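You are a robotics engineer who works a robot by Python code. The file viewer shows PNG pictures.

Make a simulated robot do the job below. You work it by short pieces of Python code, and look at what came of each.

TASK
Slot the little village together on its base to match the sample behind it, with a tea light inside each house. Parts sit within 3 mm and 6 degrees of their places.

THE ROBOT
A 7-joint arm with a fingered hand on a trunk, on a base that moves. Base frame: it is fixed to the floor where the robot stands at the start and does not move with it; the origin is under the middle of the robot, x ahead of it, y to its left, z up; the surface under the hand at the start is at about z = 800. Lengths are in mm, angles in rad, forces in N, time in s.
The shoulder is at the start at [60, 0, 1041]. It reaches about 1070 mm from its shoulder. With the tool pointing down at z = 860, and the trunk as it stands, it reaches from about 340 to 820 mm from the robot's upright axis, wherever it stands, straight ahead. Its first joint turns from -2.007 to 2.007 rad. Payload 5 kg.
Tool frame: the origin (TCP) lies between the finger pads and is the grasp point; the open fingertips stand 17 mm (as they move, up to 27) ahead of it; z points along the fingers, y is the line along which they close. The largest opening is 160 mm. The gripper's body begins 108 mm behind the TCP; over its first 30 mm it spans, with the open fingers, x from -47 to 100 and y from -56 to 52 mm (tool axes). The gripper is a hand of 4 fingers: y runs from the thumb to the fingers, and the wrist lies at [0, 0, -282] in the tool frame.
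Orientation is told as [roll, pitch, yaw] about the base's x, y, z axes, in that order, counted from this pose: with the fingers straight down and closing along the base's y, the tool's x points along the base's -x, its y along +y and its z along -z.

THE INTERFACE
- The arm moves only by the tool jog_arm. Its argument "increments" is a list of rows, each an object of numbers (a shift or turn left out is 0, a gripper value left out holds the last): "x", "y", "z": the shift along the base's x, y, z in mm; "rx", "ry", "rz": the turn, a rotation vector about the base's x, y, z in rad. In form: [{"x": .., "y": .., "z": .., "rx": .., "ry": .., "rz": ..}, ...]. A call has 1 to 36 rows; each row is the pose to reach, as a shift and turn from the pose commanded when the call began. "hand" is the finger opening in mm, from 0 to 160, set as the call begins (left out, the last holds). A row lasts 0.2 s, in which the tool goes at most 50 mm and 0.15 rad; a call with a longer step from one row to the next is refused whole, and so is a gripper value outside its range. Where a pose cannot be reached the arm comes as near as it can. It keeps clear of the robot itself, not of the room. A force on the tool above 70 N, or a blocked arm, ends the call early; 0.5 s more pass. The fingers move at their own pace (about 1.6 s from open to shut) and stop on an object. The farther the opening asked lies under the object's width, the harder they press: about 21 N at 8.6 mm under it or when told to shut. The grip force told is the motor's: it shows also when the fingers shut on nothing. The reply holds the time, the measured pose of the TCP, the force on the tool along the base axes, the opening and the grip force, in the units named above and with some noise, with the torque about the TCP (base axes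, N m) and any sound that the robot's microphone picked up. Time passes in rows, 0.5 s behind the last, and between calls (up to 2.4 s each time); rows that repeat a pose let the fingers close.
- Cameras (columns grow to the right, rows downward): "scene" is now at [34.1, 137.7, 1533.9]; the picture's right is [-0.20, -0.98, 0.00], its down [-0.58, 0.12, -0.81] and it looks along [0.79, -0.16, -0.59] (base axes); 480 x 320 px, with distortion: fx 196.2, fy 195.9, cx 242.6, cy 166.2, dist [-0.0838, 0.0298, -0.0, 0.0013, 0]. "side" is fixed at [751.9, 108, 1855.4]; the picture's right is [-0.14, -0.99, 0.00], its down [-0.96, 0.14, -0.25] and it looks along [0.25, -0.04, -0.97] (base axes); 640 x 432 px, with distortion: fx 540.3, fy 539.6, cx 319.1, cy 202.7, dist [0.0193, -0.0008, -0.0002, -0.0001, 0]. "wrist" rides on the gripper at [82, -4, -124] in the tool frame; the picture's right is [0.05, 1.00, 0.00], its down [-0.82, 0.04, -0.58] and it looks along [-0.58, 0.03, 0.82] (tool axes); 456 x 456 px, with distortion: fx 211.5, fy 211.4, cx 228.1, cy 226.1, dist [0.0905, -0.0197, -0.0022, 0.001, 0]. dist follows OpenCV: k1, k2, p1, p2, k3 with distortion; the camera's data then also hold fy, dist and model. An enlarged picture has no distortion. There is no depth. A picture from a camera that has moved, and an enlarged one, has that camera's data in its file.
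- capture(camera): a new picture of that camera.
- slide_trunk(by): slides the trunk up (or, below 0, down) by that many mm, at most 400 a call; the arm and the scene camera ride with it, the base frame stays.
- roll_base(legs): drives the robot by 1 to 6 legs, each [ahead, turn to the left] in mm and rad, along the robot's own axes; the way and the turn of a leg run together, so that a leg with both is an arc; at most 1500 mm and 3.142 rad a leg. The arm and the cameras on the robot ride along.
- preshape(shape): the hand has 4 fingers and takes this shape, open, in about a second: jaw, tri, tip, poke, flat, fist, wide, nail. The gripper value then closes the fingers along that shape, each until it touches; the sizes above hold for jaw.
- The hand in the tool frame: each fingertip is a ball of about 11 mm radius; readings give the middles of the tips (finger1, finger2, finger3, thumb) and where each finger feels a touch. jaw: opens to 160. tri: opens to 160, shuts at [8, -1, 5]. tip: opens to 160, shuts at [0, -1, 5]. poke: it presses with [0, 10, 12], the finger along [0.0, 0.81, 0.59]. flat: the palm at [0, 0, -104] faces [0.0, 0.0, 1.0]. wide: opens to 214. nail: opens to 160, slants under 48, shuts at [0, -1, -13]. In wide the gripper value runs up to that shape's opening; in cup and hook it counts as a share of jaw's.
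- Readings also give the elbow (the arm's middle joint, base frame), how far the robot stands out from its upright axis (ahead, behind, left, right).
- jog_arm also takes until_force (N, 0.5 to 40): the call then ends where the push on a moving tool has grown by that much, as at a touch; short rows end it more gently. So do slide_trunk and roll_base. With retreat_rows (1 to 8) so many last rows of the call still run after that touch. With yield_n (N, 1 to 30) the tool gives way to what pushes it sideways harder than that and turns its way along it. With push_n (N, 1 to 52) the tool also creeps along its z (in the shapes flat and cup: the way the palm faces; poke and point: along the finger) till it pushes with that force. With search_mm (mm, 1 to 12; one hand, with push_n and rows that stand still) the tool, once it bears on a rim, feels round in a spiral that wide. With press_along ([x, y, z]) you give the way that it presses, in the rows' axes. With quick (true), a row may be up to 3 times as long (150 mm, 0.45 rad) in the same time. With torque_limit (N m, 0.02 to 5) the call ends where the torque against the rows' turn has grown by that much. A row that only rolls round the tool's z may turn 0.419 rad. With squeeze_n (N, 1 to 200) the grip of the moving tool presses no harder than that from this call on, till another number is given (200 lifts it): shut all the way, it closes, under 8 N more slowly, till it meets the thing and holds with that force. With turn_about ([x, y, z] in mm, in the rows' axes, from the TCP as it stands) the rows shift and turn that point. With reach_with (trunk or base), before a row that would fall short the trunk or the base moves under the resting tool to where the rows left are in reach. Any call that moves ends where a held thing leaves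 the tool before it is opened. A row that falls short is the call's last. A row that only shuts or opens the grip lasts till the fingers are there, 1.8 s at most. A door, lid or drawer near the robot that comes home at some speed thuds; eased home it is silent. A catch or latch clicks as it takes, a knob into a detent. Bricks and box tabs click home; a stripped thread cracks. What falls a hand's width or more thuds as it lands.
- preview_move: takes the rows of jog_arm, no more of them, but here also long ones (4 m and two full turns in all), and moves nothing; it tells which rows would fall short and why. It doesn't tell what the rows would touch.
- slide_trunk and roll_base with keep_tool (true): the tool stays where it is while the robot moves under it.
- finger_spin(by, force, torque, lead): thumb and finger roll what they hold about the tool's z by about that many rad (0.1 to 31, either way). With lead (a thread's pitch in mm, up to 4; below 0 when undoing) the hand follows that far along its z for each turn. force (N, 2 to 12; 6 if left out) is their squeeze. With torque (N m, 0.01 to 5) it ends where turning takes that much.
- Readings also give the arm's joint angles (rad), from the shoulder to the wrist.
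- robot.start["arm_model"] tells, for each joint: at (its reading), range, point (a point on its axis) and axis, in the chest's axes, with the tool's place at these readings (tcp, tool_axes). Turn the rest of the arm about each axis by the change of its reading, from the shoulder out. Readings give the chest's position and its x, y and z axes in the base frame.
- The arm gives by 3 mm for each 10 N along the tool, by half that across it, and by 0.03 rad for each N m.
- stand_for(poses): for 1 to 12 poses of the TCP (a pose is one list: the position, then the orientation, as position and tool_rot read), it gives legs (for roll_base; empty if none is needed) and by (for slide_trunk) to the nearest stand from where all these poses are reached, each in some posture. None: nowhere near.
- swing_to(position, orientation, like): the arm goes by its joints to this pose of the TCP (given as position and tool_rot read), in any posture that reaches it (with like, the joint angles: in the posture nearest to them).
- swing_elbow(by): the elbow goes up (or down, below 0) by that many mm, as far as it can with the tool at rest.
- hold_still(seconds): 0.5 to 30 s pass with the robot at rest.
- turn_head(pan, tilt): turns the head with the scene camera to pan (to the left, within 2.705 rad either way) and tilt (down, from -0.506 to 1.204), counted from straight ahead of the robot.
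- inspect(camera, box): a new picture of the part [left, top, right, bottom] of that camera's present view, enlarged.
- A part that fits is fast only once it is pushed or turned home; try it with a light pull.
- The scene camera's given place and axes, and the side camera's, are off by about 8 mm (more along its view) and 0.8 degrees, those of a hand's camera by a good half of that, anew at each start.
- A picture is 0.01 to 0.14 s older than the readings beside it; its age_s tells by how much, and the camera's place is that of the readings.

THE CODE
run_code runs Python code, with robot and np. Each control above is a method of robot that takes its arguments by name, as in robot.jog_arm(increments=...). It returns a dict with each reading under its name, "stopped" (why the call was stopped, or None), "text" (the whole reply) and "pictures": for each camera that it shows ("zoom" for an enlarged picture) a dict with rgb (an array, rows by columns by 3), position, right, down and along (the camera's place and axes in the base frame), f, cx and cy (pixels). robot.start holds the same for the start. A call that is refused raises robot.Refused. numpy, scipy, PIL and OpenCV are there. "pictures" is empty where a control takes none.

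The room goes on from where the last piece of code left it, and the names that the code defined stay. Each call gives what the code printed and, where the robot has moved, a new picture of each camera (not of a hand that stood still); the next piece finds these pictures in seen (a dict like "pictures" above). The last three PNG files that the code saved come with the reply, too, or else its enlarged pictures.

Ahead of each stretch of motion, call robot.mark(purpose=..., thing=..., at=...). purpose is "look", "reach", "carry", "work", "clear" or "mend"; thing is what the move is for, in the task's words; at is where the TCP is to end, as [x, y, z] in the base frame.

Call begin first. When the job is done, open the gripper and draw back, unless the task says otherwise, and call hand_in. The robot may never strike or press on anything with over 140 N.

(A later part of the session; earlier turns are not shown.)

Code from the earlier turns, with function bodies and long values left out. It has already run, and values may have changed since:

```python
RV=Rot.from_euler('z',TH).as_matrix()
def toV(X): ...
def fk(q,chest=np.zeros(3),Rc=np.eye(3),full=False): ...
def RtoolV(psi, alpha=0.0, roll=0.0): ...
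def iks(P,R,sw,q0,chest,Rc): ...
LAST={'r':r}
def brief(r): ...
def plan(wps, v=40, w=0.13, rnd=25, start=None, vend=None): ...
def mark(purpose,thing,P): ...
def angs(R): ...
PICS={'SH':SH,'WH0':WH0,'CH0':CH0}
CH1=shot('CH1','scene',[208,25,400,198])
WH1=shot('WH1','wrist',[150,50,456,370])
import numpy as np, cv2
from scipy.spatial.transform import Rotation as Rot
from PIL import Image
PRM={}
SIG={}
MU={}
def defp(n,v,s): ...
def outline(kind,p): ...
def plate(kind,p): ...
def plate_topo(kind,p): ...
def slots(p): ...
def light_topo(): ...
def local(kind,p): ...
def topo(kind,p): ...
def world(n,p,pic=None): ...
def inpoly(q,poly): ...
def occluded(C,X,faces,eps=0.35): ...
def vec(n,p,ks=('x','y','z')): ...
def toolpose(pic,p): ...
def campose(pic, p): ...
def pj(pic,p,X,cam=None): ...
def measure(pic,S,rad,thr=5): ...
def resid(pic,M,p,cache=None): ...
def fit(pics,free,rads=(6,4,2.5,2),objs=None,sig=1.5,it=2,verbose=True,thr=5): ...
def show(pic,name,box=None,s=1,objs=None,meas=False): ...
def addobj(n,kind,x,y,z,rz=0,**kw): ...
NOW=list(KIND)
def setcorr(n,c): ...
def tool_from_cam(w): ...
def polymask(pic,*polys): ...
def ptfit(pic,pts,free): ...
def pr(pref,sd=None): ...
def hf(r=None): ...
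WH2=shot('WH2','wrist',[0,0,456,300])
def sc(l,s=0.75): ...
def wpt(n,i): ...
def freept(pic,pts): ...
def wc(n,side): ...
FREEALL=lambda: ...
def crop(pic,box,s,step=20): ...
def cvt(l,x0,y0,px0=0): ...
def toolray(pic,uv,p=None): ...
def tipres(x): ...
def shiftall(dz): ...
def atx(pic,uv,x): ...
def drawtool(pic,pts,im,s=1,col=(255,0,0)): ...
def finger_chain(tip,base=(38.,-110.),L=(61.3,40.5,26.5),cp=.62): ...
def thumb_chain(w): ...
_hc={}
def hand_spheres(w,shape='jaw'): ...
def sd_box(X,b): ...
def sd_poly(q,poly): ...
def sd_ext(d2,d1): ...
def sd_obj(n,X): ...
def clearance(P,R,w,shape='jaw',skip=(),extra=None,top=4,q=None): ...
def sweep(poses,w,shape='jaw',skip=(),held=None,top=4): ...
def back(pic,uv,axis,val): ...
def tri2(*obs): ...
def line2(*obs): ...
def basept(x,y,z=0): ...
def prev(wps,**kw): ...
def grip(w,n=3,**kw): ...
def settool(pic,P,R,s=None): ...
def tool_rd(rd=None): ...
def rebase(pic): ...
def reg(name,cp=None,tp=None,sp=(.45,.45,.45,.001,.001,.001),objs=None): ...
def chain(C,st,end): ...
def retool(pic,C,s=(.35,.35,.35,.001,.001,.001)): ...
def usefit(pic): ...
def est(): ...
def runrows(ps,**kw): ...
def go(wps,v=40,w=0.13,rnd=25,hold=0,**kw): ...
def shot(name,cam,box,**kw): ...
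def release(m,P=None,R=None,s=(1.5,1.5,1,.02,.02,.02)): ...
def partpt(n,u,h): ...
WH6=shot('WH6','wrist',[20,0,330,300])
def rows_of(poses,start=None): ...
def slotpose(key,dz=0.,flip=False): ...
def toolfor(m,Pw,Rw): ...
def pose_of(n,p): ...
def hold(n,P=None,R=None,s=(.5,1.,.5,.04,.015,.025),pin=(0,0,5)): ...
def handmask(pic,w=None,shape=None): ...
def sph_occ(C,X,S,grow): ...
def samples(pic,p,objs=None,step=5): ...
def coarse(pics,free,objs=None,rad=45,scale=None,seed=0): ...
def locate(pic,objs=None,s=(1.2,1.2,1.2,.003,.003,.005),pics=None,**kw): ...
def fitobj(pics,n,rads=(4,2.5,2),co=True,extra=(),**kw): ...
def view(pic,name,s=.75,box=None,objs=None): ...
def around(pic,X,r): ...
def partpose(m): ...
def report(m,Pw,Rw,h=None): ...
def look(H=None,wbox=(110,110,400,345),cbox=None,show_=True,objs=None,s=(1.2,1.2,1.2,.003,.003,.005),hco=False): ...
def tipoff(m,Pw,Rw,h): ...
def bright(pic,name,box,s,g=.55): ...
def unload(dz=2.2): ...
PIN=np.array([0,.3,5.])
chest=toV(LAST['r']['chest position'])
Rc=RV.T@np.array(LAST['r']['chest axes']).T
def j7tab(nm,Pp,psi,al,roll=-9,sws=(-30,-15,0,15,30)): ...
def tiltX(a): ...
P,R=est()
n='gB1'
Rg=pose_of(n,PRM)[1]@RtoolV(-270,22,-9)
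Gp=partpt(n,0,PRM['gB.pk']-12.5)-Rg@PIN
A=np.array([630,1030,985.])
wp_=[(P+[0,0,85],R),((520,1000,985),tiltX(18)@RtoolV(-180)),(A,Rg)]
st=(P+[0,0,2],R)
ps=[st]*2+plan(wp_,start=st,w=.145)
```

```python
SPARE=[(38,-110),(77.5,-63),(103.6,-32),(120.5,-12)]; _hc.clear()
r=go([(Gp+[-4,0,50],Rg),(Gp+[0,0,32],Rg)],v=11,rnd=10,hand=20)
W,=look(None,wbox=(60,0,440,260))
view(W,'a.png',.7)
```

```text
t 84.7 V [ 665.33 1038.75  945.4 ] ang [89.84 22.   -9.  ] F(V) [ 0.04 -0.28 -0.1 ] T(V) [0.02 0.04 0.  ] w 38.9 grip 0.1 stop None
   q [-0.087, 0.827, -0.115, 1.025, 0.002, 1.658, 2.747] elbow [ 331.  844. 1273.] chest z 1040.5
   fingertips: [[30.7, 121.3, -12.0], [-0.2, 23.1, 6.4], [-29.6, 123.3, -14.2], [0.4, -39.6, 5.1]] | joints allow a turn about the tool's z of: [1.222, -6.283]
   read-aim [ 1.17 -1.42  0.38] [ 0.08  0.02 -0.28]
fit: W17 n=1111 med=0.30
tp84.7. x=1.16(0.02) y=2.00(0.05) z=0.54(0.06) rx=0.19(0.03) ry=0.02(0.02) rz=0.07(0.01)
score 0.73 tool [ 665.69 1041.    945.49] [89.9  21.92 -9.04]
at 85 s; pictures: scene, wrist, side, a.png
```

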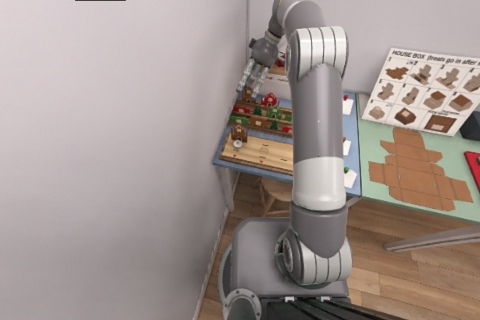

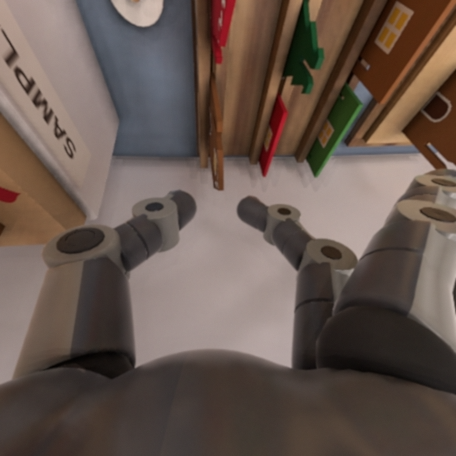

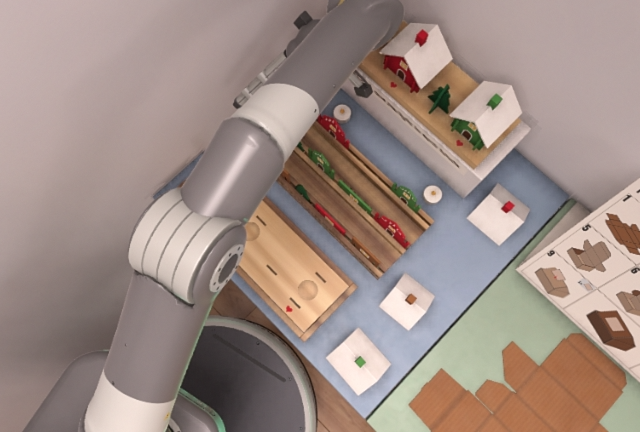

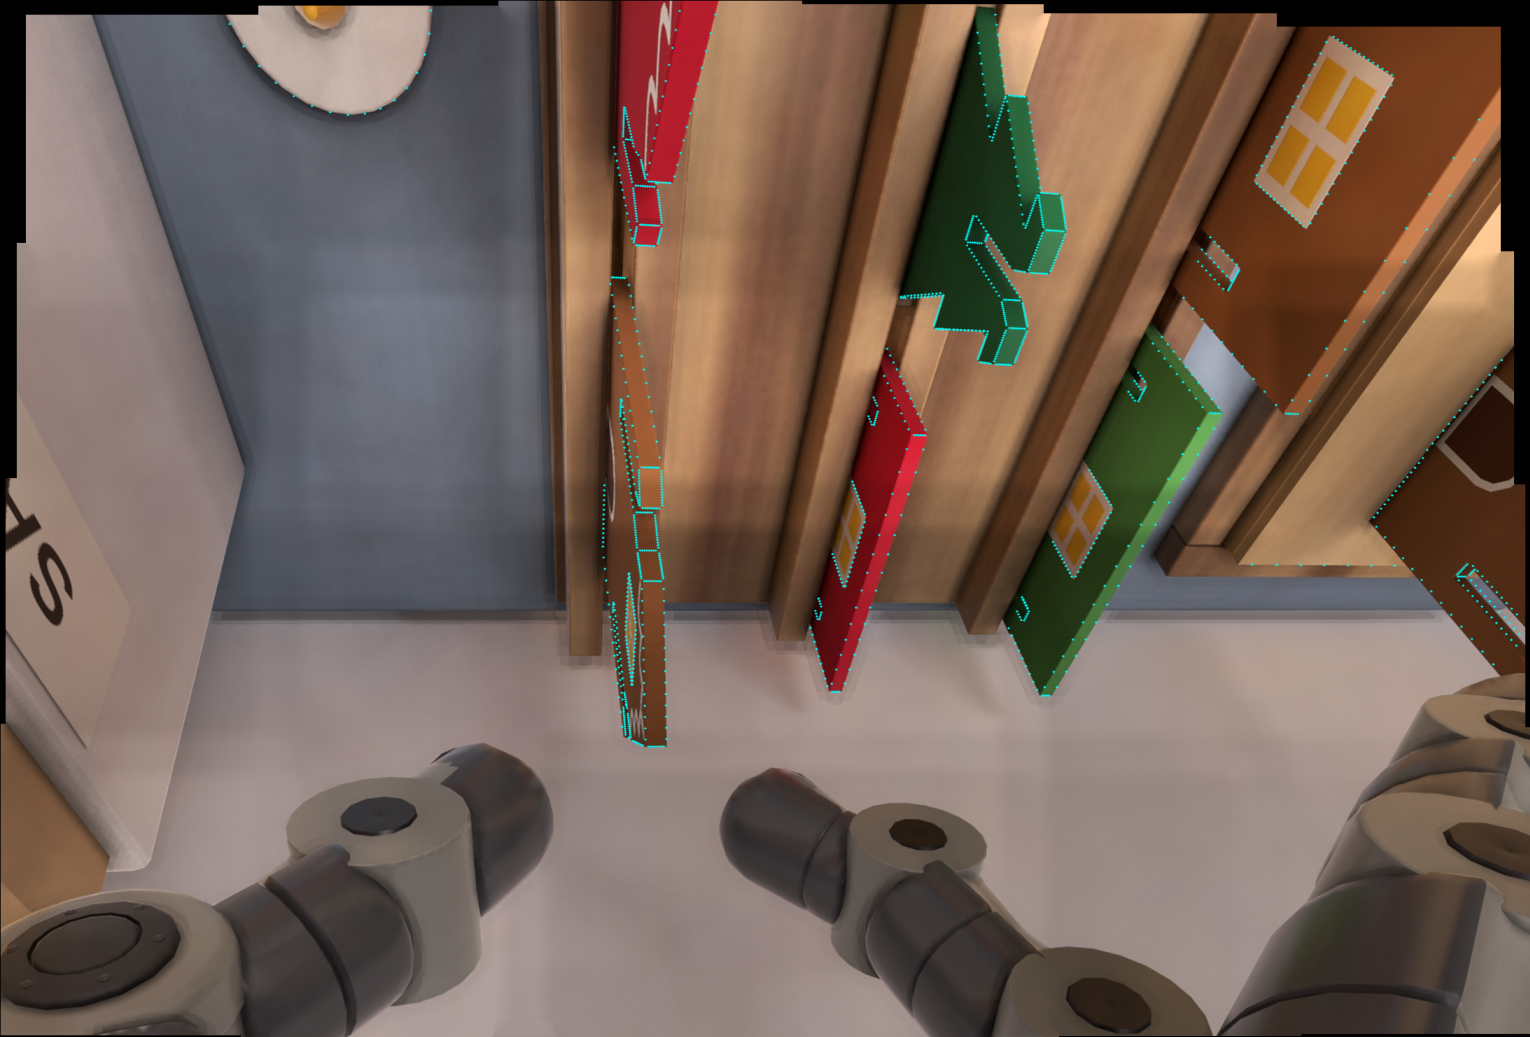

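```python
Rg=pose_of(n,PRM)[1]@RtoolV(-270,22,-7); PIN=np.array([0,.3,5.3]); Gp=partpt(n,0,PRM['gB.pk']-12.5)-Rg@PIN
r=go([(Gp,Rg)],v=11,hand=20)
W,=look(None,wbox=(130,40,380,260),objs=[m for m in NOW if m!=n]); P,R=est()
print('pinch point in part',(P+R@PIN-vec(n,PRM))@pose_of(n,PRM)[1])
r=grip(0,n=2)
W2,=look(None,wbox=(130,40,380,260),objs=[m for m in NOW if m!=n]); H=hold(n); fitobj([W2],H)
view(W2,'a.png',1)
```

```text
t 86.4 V [ 662.09 1037.91  914.6 ] ang [90.13 21.89 -6.88] F(V) [0.6 0.3 0.4] T(V) [0.   0.   0.04] w 19.9 grip 0.1 stop None
   q [-0.096, 0.81, -0.117, 1.136, 0.073, 1.503, 2.763] elbow [ 331.  842. 1279.] chest z 1040.5
   fingertips: [[30.0, 119.2, -10.4], [0.1, 20.8, 5.9], [-30.0, 122.9, -11.8], [-0.6, -21.4, 4.1]] | joints allow a turn about the tool's z of: [1.222, -6.283]
   read-aim [-1.63 -2.29  0.66] [ 0.02 -0.12 -0.01]
fit: W18 n=643 med=0.27
tp86.4. x=0.65(0.04) y=1.60(0.04) z=0.58(0.06) rx=0.34(0.03) ry=-0.11(0.03) rz=0.16(0.01)
score 0.83 tool [ 663.27 1039.8   913.6 ] [90.25 22.05 -6.86]
pinch point in part [-0.51 -0.39 91.33]
t 87.9 V [ 662.06 1037.69  914.4 ] ang [90.19 21.89 -6.93] F(V) [ 0.48  0.64 -0.1 ] T(V) [-0.02  0.    0.01] w 1.0 grip 21.2 stop None
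   q [-0.096, 0.81, -0.119, 1.136, 0.073, 1.504, 2.763] elbow [ 331.  842. 1279.] chest z 1040.5
   mean force: [0.05, -0.08, 0.44] | fingertips: [[30.1, 108.0, -2.2], [-0.7, 9.3, 5.9], [-30.4, 115.2, -7.2], [0.1, -11.1, 2.9]] | touch: [-, [-0.5, 1.6, 5.0], -, [-0.1, -2.2, 3.8]] | joints allow a turn about the tool's z of: [1.222, -6.283]
fit: W19 n=648 med=0.25
tp87.9. x=0.48(0.04) y=1.28(0.04) z=0.28(0.06) rx=0.31(0.03) ry=-0.12(0.03) rz=0.15(0.01)
score 0.83 tool [ 663.1  1039.48  913.3 ] [90.25 22.01 -6.85]
Traceback (most recent call last):
  File "code65", line 7, in <module>
    W2,=look(None,wbox=(130,40,380,260),objs=[m for m in NOW if m!=n]); H=hold(n); fitobj([W2],H)
                                                                                   ~~~~~~^^^^^^^^
ValueError: need at least one array to concatenate
at 88 s; pictures: scene, wrist, side, 565_zoom.png, 566_zoom.png, 567_zoom.png
```

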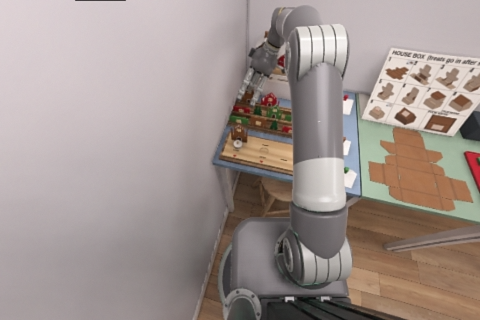

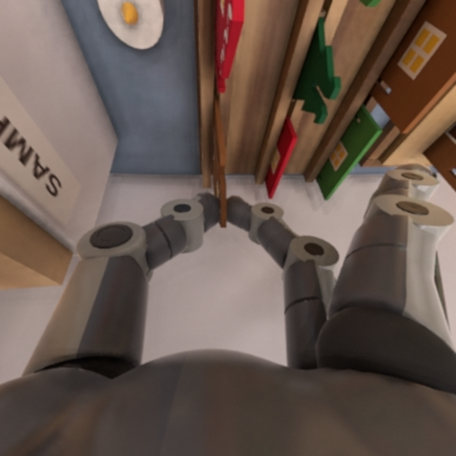

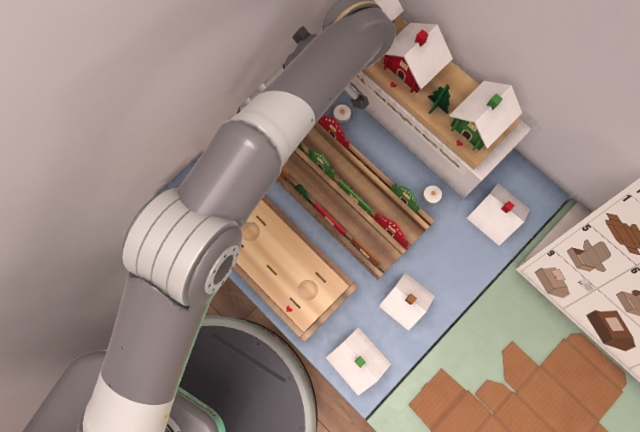

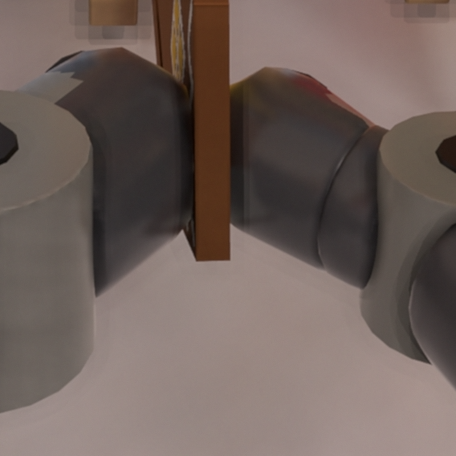

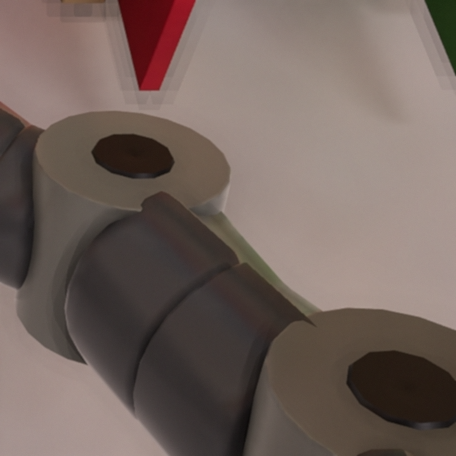

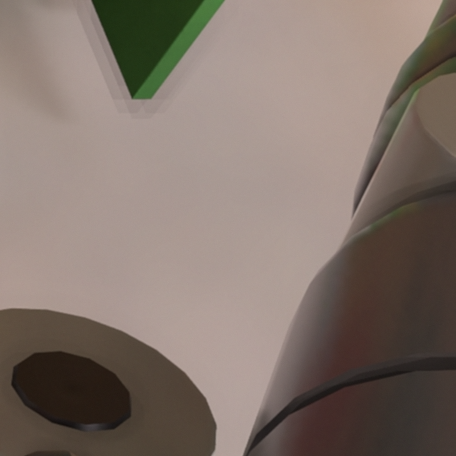

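```python
def hold2(n,pic):
    m=hold(n,s=(.7,1.,.7,.04,.015,.025)); pic['objs']=list(NOW); fitobj([pic],m); return m
W2['objs']=list(NOW); fitobj([W2],H)
SPARE=[(38,-110),(76,-62),(97,-27),(110,-3)]; _hc.clear()
P,R=est(); SP=slotpose('Bf')
Pt,Rt=toolfor(H,*slotpose('Bf',PRM['tl']+20)); Pt=Pt+[-2,0,0]
wp_=[(P+[0,0,40],R),(P+[-25,0,135],R),(Pt+[25,0,118],Rt),(Pt+[-4,0,80],Rt),(Pt,Rt)]
print(Pt,angs(Rt),sweep(plan(wp_,v=6,rnd=20,start=(P,R))[5:],1,'tip',held=H,skip=('table',),top=6)); prev(wp_,v=36,rnd=20)
view(W2,'a.png',1)
```

```text
fit: W19 n=273 med=0.27
score 0.71 gB1h. x=-0.31(0.15) y=1.18(0.03) z=-0.32(0.42) rx=0.62(0.05) ry=0.30(0.13) rz=-0.14(0.06)
[ 380.88 1023.41  948.77] [90.11 22.4  -7.54] [(9.8, 'l3p', 'extra', 80), (10.0, 'rail3', 'extra', 0), (20.0, 'base', 'extra', 80), (23.7, 'gR1', 'extra', 0), (29.8, 'gB2p', 'th.2', 80), (32.5, 'rackfloor', 'extra', 0)]
every row is in reach
at 88 s; pictures: scene, wrist, side, a.png
```

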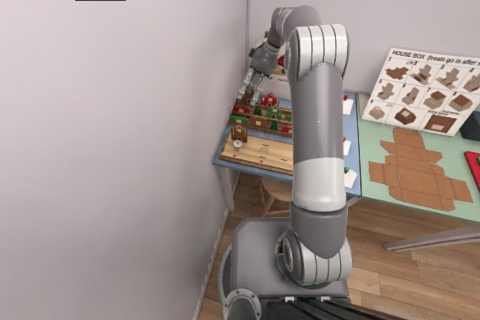

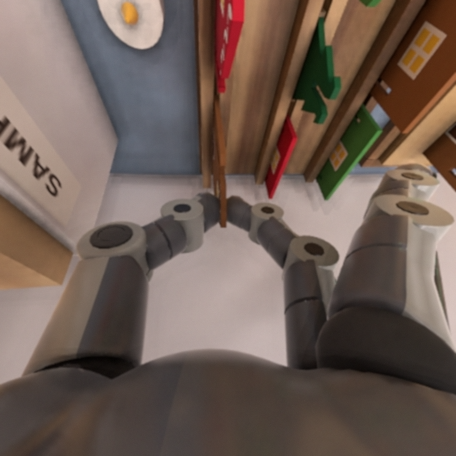

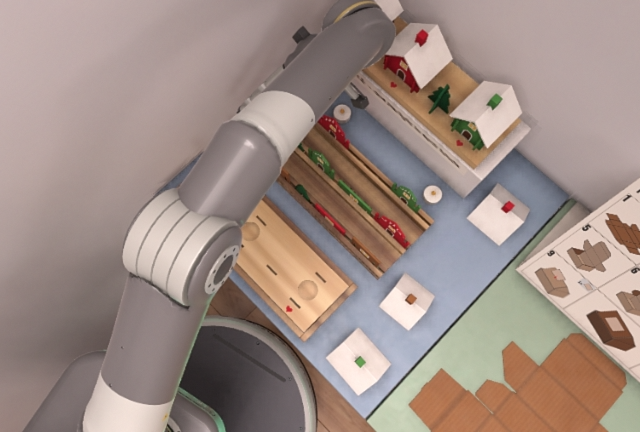

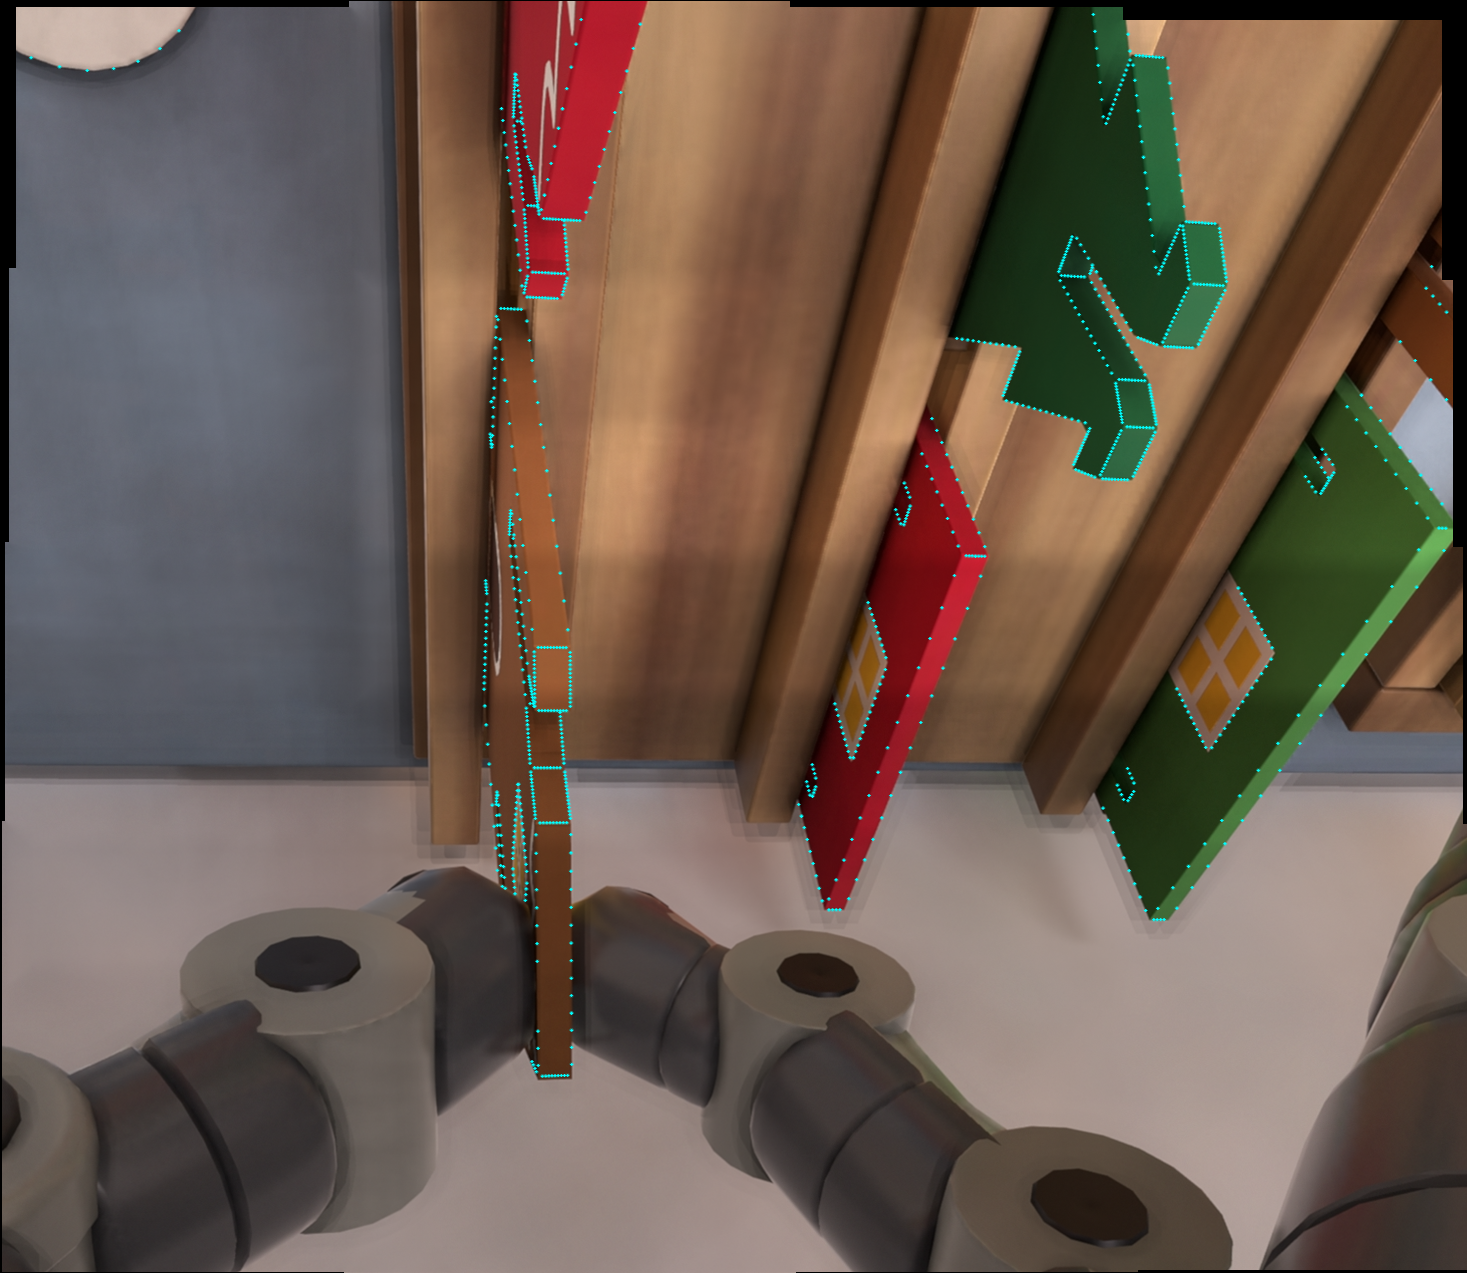

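```python
mark('carry','brown gable',Pt+[2,0,-33])
r=go(wp_,v=36,rnd=20)
for k_,v in zip(('x','y','z','rx','ry','rz'),(.5,.5,.5,.04,.015,.025)): SIG[H+'.'+k_]=v;MU[H+'.'+k_]=PRM[H+'.'+k_]
W,C=look(H,wbox=(100,30,380,250),cbox=(205,105,285,172),hco=True); report(H,*SP)
view(W,'a.png',1); view(C,'b.png',4,box=(50,80,300,360))
```

```text
t 91.5 V [ 379.55 1023.62  947.4 ] ang [90.13 22.   -7.73] F(V) [ 0.26  0.18 -0.3 ] T(V) [-0.01  0.02 -0.04] w 0.6 grip 21.0 stop None
   q [-0.271, 0.124, -0.098, 2.115, 0.225, 1.103, 2.913] elbow [ 114.  785. 1420.] chest z 1040.5
   fingertips: [[29.6, 103.1, 1.5], [-0.7, 9.3, 5.9], [-30.2, 95.1, 4.5], [0.1, -11.1, 2.9]] | touch: [-, [0.1, 1.3, 4.8], -, [-0.3, -1.8, 4.4]] | joints allow a turn about the tool's z of: [0.0, -5.934]
   read-aim [-0.83  0.07 -0.91] [-0.41  0.14  0.04]
fit: W20 n=424 med=0.25
tp91.5. x=-0.66(0.07) y=1.62(0.17) z=-0.61(0.16) rx=0.30(0.06) ry=0.24(0.03) rz=0.40(0.04)
score 0.75 tool [ 379.74 1023.76  947.89] [90.22 22.39 -7.93]
fit: C20 n=207 med=0.13
fit: W20 n=287 med=0.27 C20 n=22 med=0.51
score 0.77 gB1h. x=-0.36(0.12) y=1.11(0.03) z=-0.50(0.34) rx=0.81(0.03) ry=0.23(0.11) rz=-0.11(0.05)
offset at h=-13.3 (part axes: across, along, up) [-3.43  0.43 32.64] angles (in-plane, tilt, yaw) [0.05 0.19 0.15]
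at 91 s; pictures: scene, wrist, side, a.png, b.png
```

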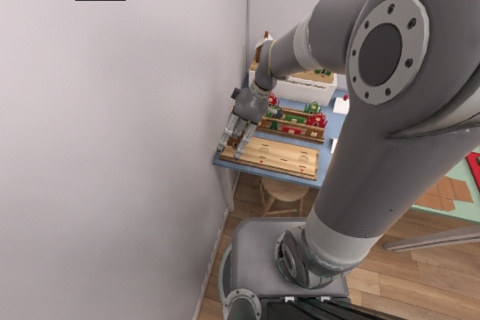

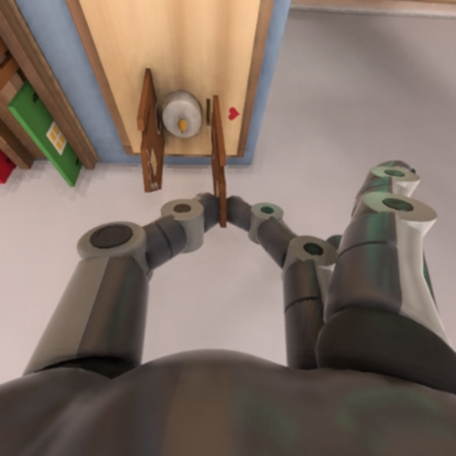

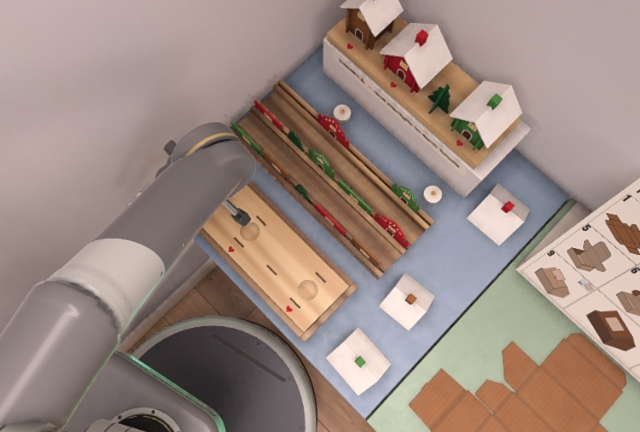

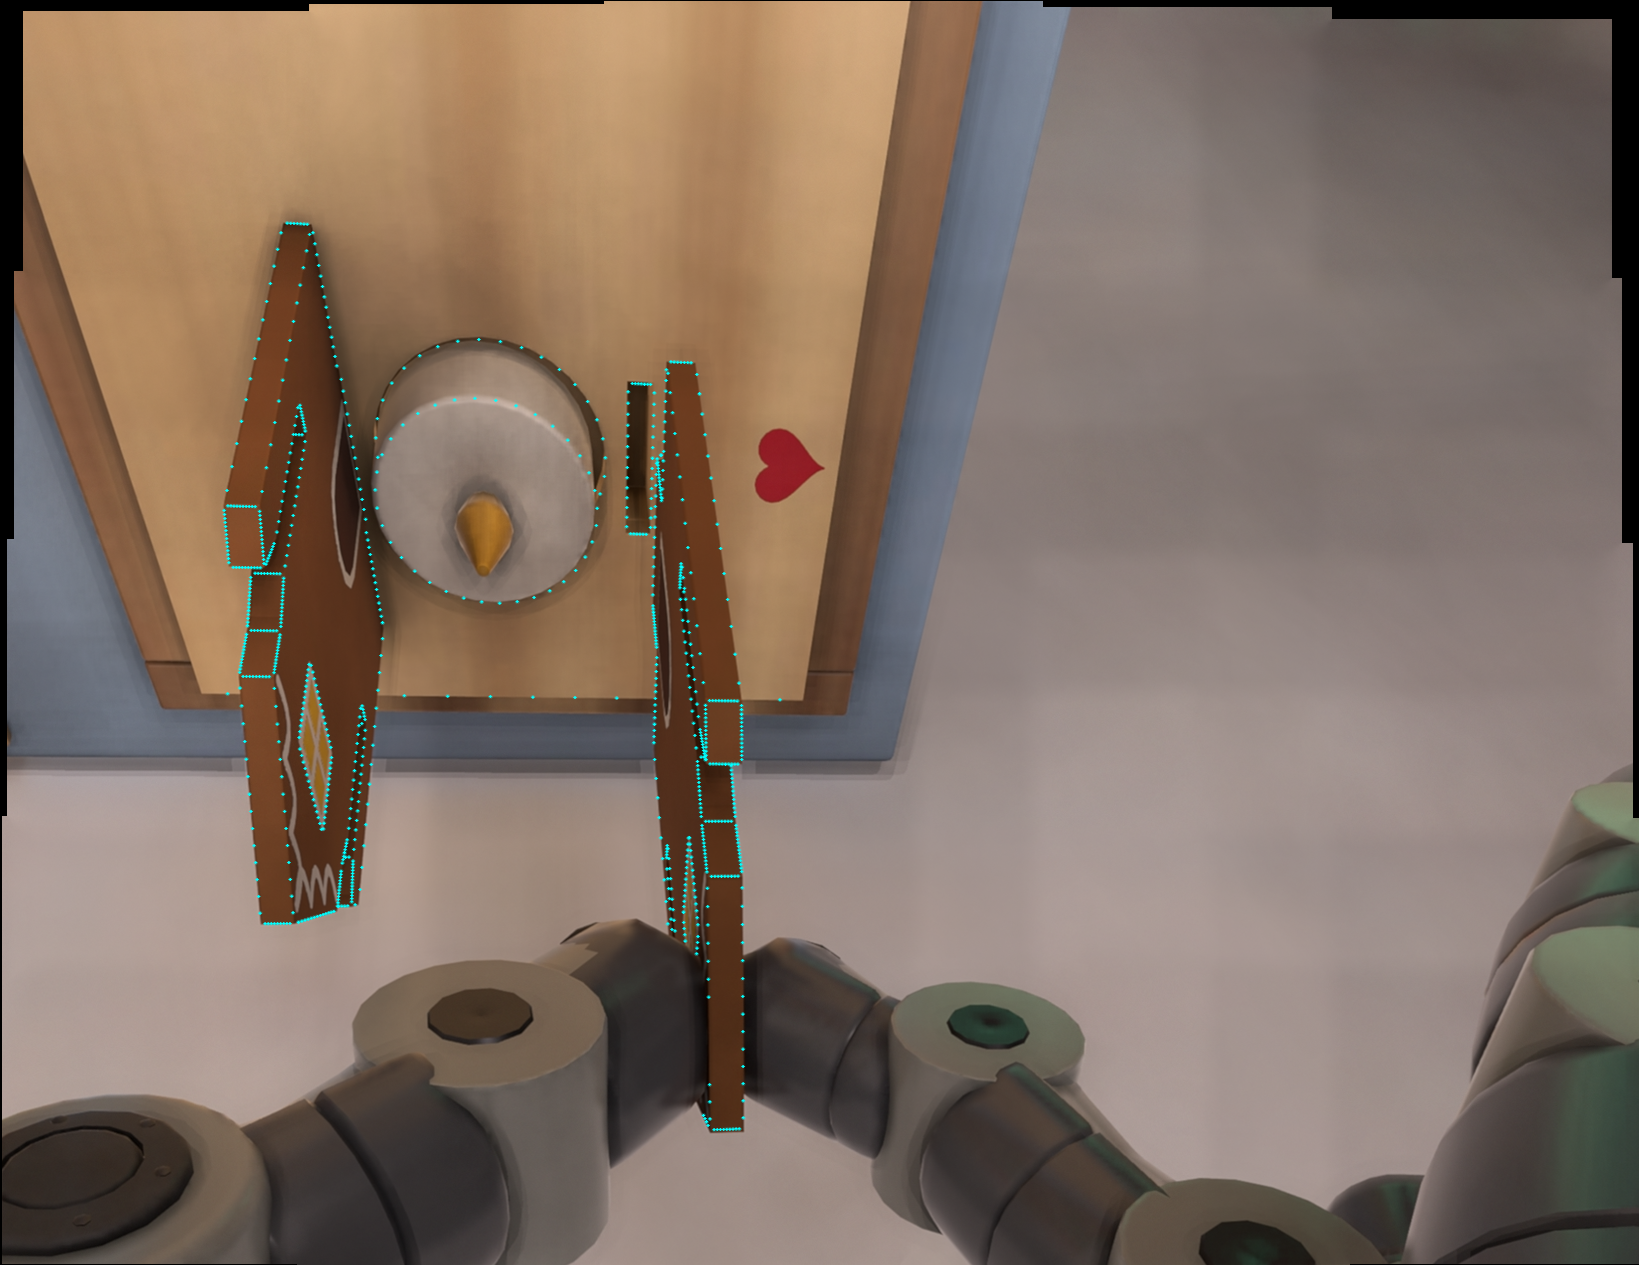

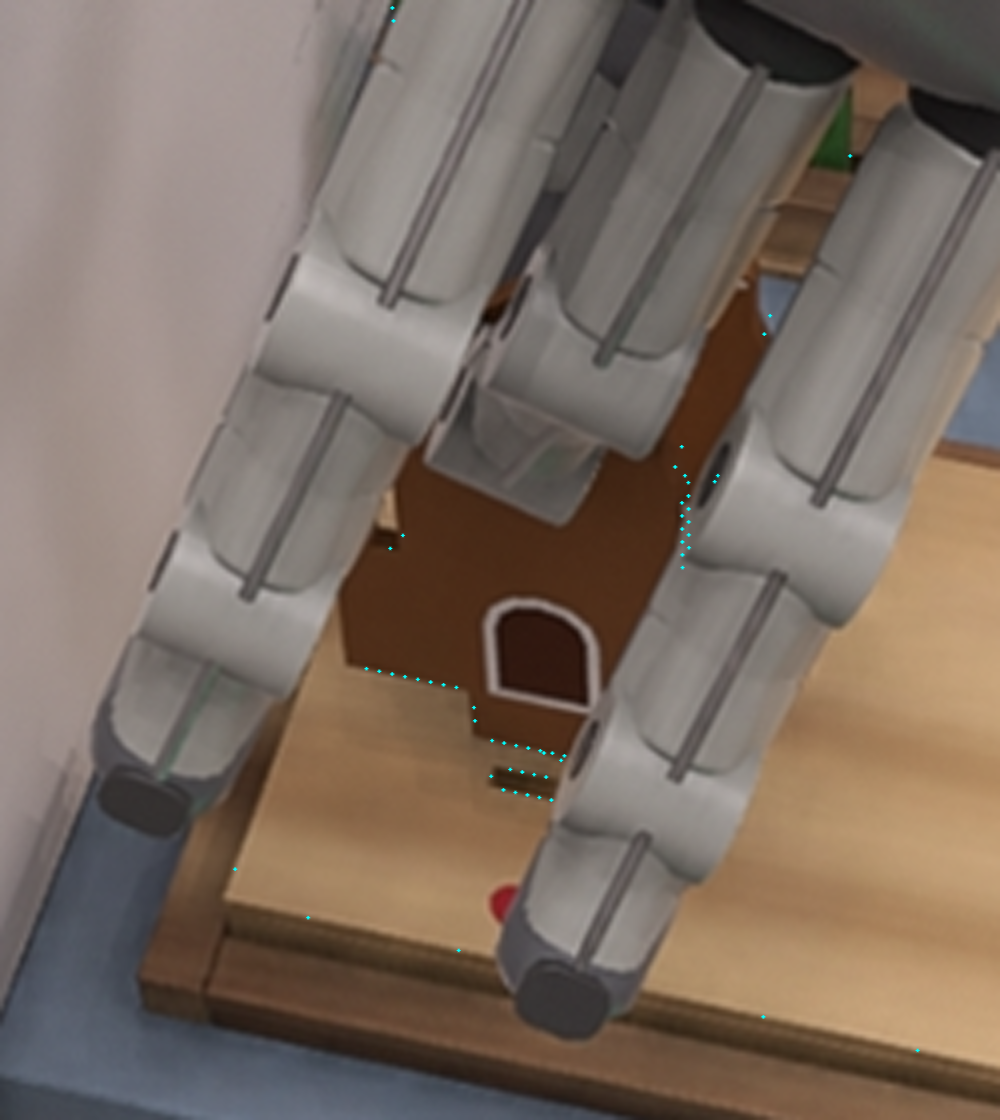

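```python
P,R=est(); d=tipoff(H,*SP,-PRM['tl'])
Pq=P-d+[0,0,PRM['tl']+2]
prev([(Pq,R),(Pq-[0,0,18],R)])
r=go([(Pq+[0,0,8],R),(Pq,R)],v=6,rnd=6,hold=1)
W,C=look(H,wbox=(100,30,300,250),cbox=(205,115,285,168)); report(H,*SP)
def slotview(W,C,X,name='a.png',r=45):
    ims=[]
    for pc,rr,s_ in((W,110,4),(C,40,11)):
        if pc is None: continue
        q=dict(pc); q['rgb']=(255*(pc['rgb']/255.)**.6).astype(np.uint8); b=around(pc,X,rr); im=view(q,None,s_,b); ims.append(cv2.copyMakeBorder(im,0,max(0,900-im.shape[0]),0,6,0)[:900])
    Image.fromarray(np.hstack(ims)).save(name)
slotview(W,C,SP[0])
```

```text
every row is in reach
t 92.8 V [ 384.44 1021.99  930.  ] ang [89.96 21.83 -7.85] F(V) [-0.18  0.26 -0.2 ] T(V) [0.   0.02 0.  ] w 0.6 grip 21.0 stop None
   q [-0.265, 0.157, -0.098, 2.126, 0.257, 1.061, 2.892] elbow [ 123.  793. 1417.] chest z 1040.5
   fingertips: [[29.6, 103.1, 1.5], [-0.7, 9.3, 5.9], [-30.2, 95.1, 4.5], [0.1, -11.1, 2.9]] | touch: [-, [-0.1, 1.7, 4.2], -, [0.1, -1.3, 3.6]] | joints allow a turn about the tool's z of: [0.175, -6.283]
   read-aim [ 1.12 -1.15 -0.2 ] [-0.51 -0.17 -0.28]
fit: W21 n=402 med=0.20
tp92.8. x=-0.13(0.05) y=1.30(0.15) z=-0.65(0.15) rx=0.22(0.05) ry=0.19(0.03) rz=0.37(0.04)
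score 0.74 tool [ 383.7  1023.02  930.54] [90.21 22.31 -7.87]
fit: C21 n=172 med=0.13
fit: W21 n=289 med=0.24 C21 n=17 med=0.34
score 0.00 gB1h. x=-0.33(0.12) y=1.12(0.03) z=-0.72(0.33) rx=0.81(0.03) ry=0.21(0.11) rz=-0.12(0.05)
offset at h=-13.3 (part axes: across, along, up) [ 0.64 -0.55 15.47] angles (in-plane, tilt, yaw) [-0.01  0.15  0.12]
at 93 s; pictures: scene, wrist, side, a.png
```

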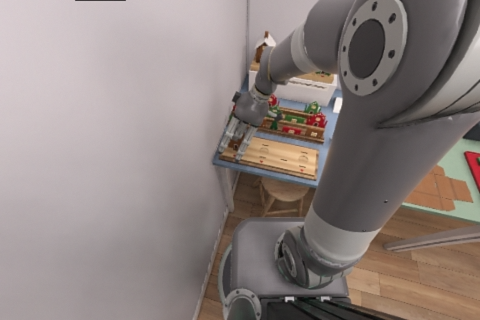

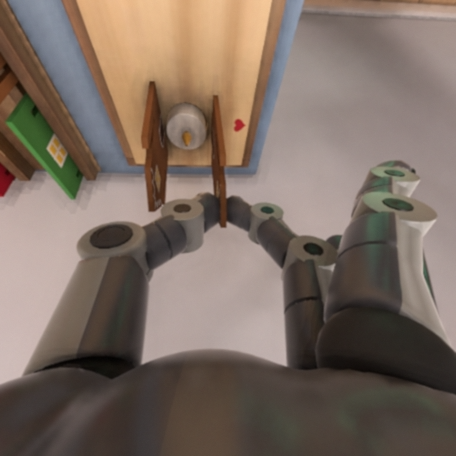

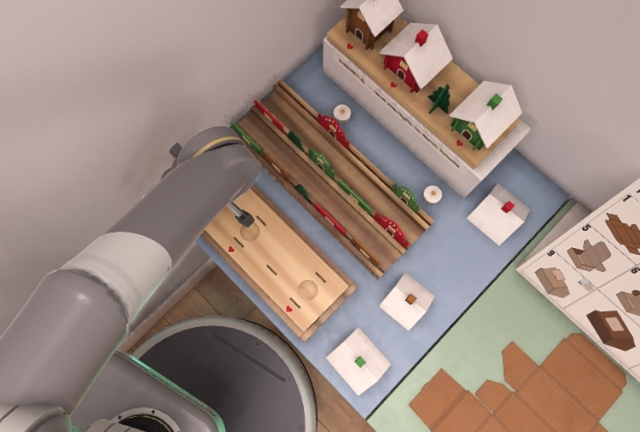

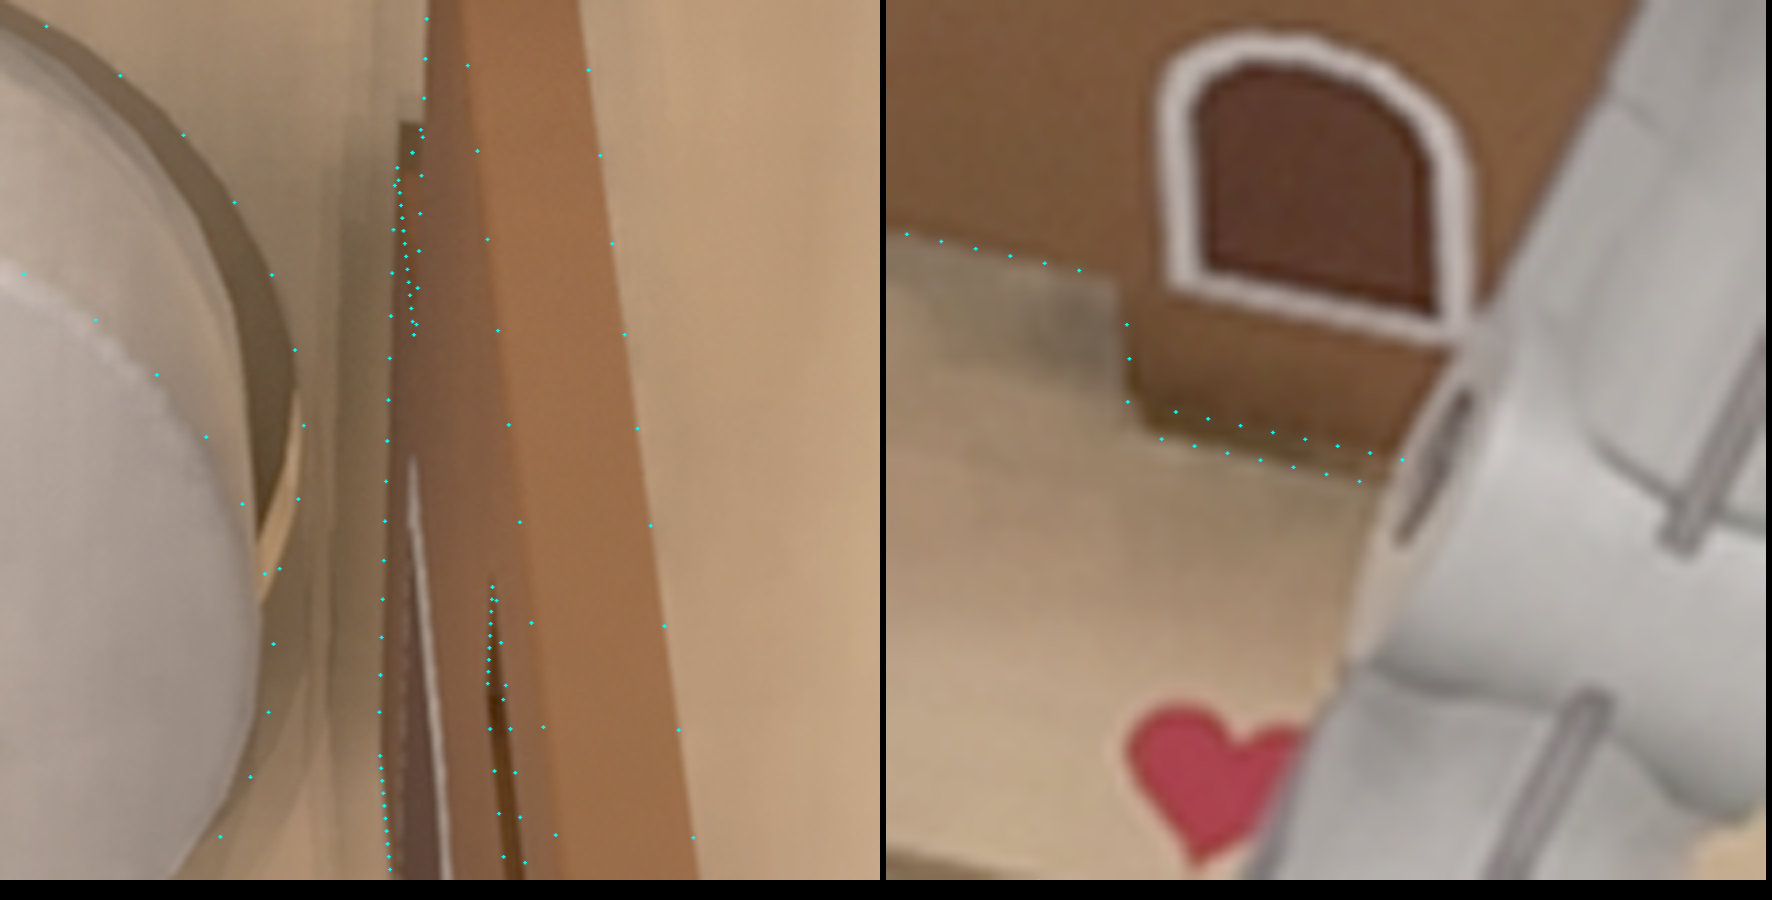

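```python
lib4=r'''
if '_plate0' not in globals(): _plate0=plate; _plate_topo0=plate_topo
def plate(kind,p):
    V=_plate0(kind,p)
    if kind[0]=='g':
        e=p['th']/2+p['dec']; V=np.vstack([V]+[[(sx*e,su*p[k],2.5),(sx*e,su*p[k],17)] for sx in(-1,1) for su in(-1,1) for k in('d.wo','d.wi')])
    return V
def plate_topo(kind,p):
    F,E=_plate_topo0(kind,p)
    if kind[0]=='g':
        b=2*len(outline(kind,p))+8; E=E+[(b+2*i,b+2*i+1) for i in range(8)]
    return F,E
def spare_chain(tip):
    return finger_chain(np.array(tip,float))
def handmask(pic,w=None,shape=None):
    rd=pic['reading']; w=rd['width'] if w is None else w; sh=shape or rd['shape']; S,N=hand_spheres(max(w,0),sh)
    if sh=='tip':
        global SPARE
        keep=SPARE; ft=np.array(rd['fingertips']); SS=[];NN=[]
        for i,nm in((0,'f+30'),(2,'f-30')):
            SPARE=spare_chain(ft[i,1:]); _hc.clear(); S2,N2=hand_spheres(max(w,0),sh); m=np.char.startswith(N2,nm); SS.append(S2[m]);NN.append(N2[m])
        SPARE=keep; _hc.clear(); m=~(np.char.startswith(N,'f+30')|np.char.startswith(N,'f-30')); S=np.vstack([S[m]]+SS); N=np.concatenate([N[m]]+NN)
    if pic['cam']=='wrist': S=S[~np.isin(N,['cam','neck','wrist','box','palm'])]
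    pic['sph']=S; polymask(pic)
    if pic['cam']=='wrist': pic['mask'][max(0,int(pic['cy']+pic['f']*.57)):]=1
    else:
        _,_,pts=fk(rd['joint angles'],np.array(rd['chest position']),np.array(rd['chest axes']).T,full=True); pts=toV(np.array(pts)); A=[]
        for a,b,r0,r1 in((pts[1],pts[3],66,72),(pts[3],pts[5],64,54)):
            for t in np.linspace(0,1,25): A.append(np.r_[a+(b-a)*t,r0+(r1-r0)*t])
        pic['arm']=np.array(A)
'''
open('lib4.py','w').write(lib4); exec(lib4)
defp('d.wo',9.5,.5);defp('d.wi',7.4,.5)
sd=fit([CH1,WH1,WH2,WH6],['d.'],rads=(2,1.5),objs=['gR2','gG1','gG2','gR1']); pr(['d.'],sd)
for pc in(W,C,PICS['W20'],PICS['C20']): handmask(pc)
pcs=[W,C,PICS['W20'],PICS['C20']]
sd=fit(pcs,[W['tp']+'.',PICS['W20']['tp']+'.',H+'.','gB2p.','l3p.','tl','tw'],rads=(2.5,2,1.5)); pr([W['tp']+'.',H+'.','gB2p.','l3p.','tl','tw'],sd); usefit(W); report(H,*SP)
slotview(W,C,SP[0])
```

```text
fit: CH1 n=385 med=0.42 WH1 n=433 med=0.28 WH2 n=577 med=0.21 WH6 n=896 med=0.34
d. wo=9.58(0.03) wi=7.71(0.03)
fit: W21 n=772 med=0.20 C21 n=182 med=0.12 W20 n=790 med=0.21 C20 n=226 med=0.13
tp92.8. x=-0.57(0.21) y=1.82(0.21) z=-0.97(0.26) rx=0.18(0.10) ry=0.06(0.11) rz=0.30(0.13)
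gB1h. x=-0.19(0.10) y=1.13(0.02) z=-1.11(0.25) rx=0.79(0.02) ry=0.13(0.08) rz=-0.14(0.03)
gB2p. x=431.54(0.05) y=1026.62(0.17) z=820.54(0.27) rx=0.14(0.12) ry=0.12(0.11) rz=0.29(0.13)
l3p. x=407.05(0.11) y=1027.50(0.40) z=816.88(0.61) rx=0.00 ry=0.00 rz=0.00
tl =12.87(0.60)
tw =13.16(0.36)
offset at h=-12.9 (part axes: across, along, up) [ 0.47 -0.23 15.46] angles (in-plane, tilt, yaw) [0.04 0.03 0.06]
at 93 s; pictures: a.png
```

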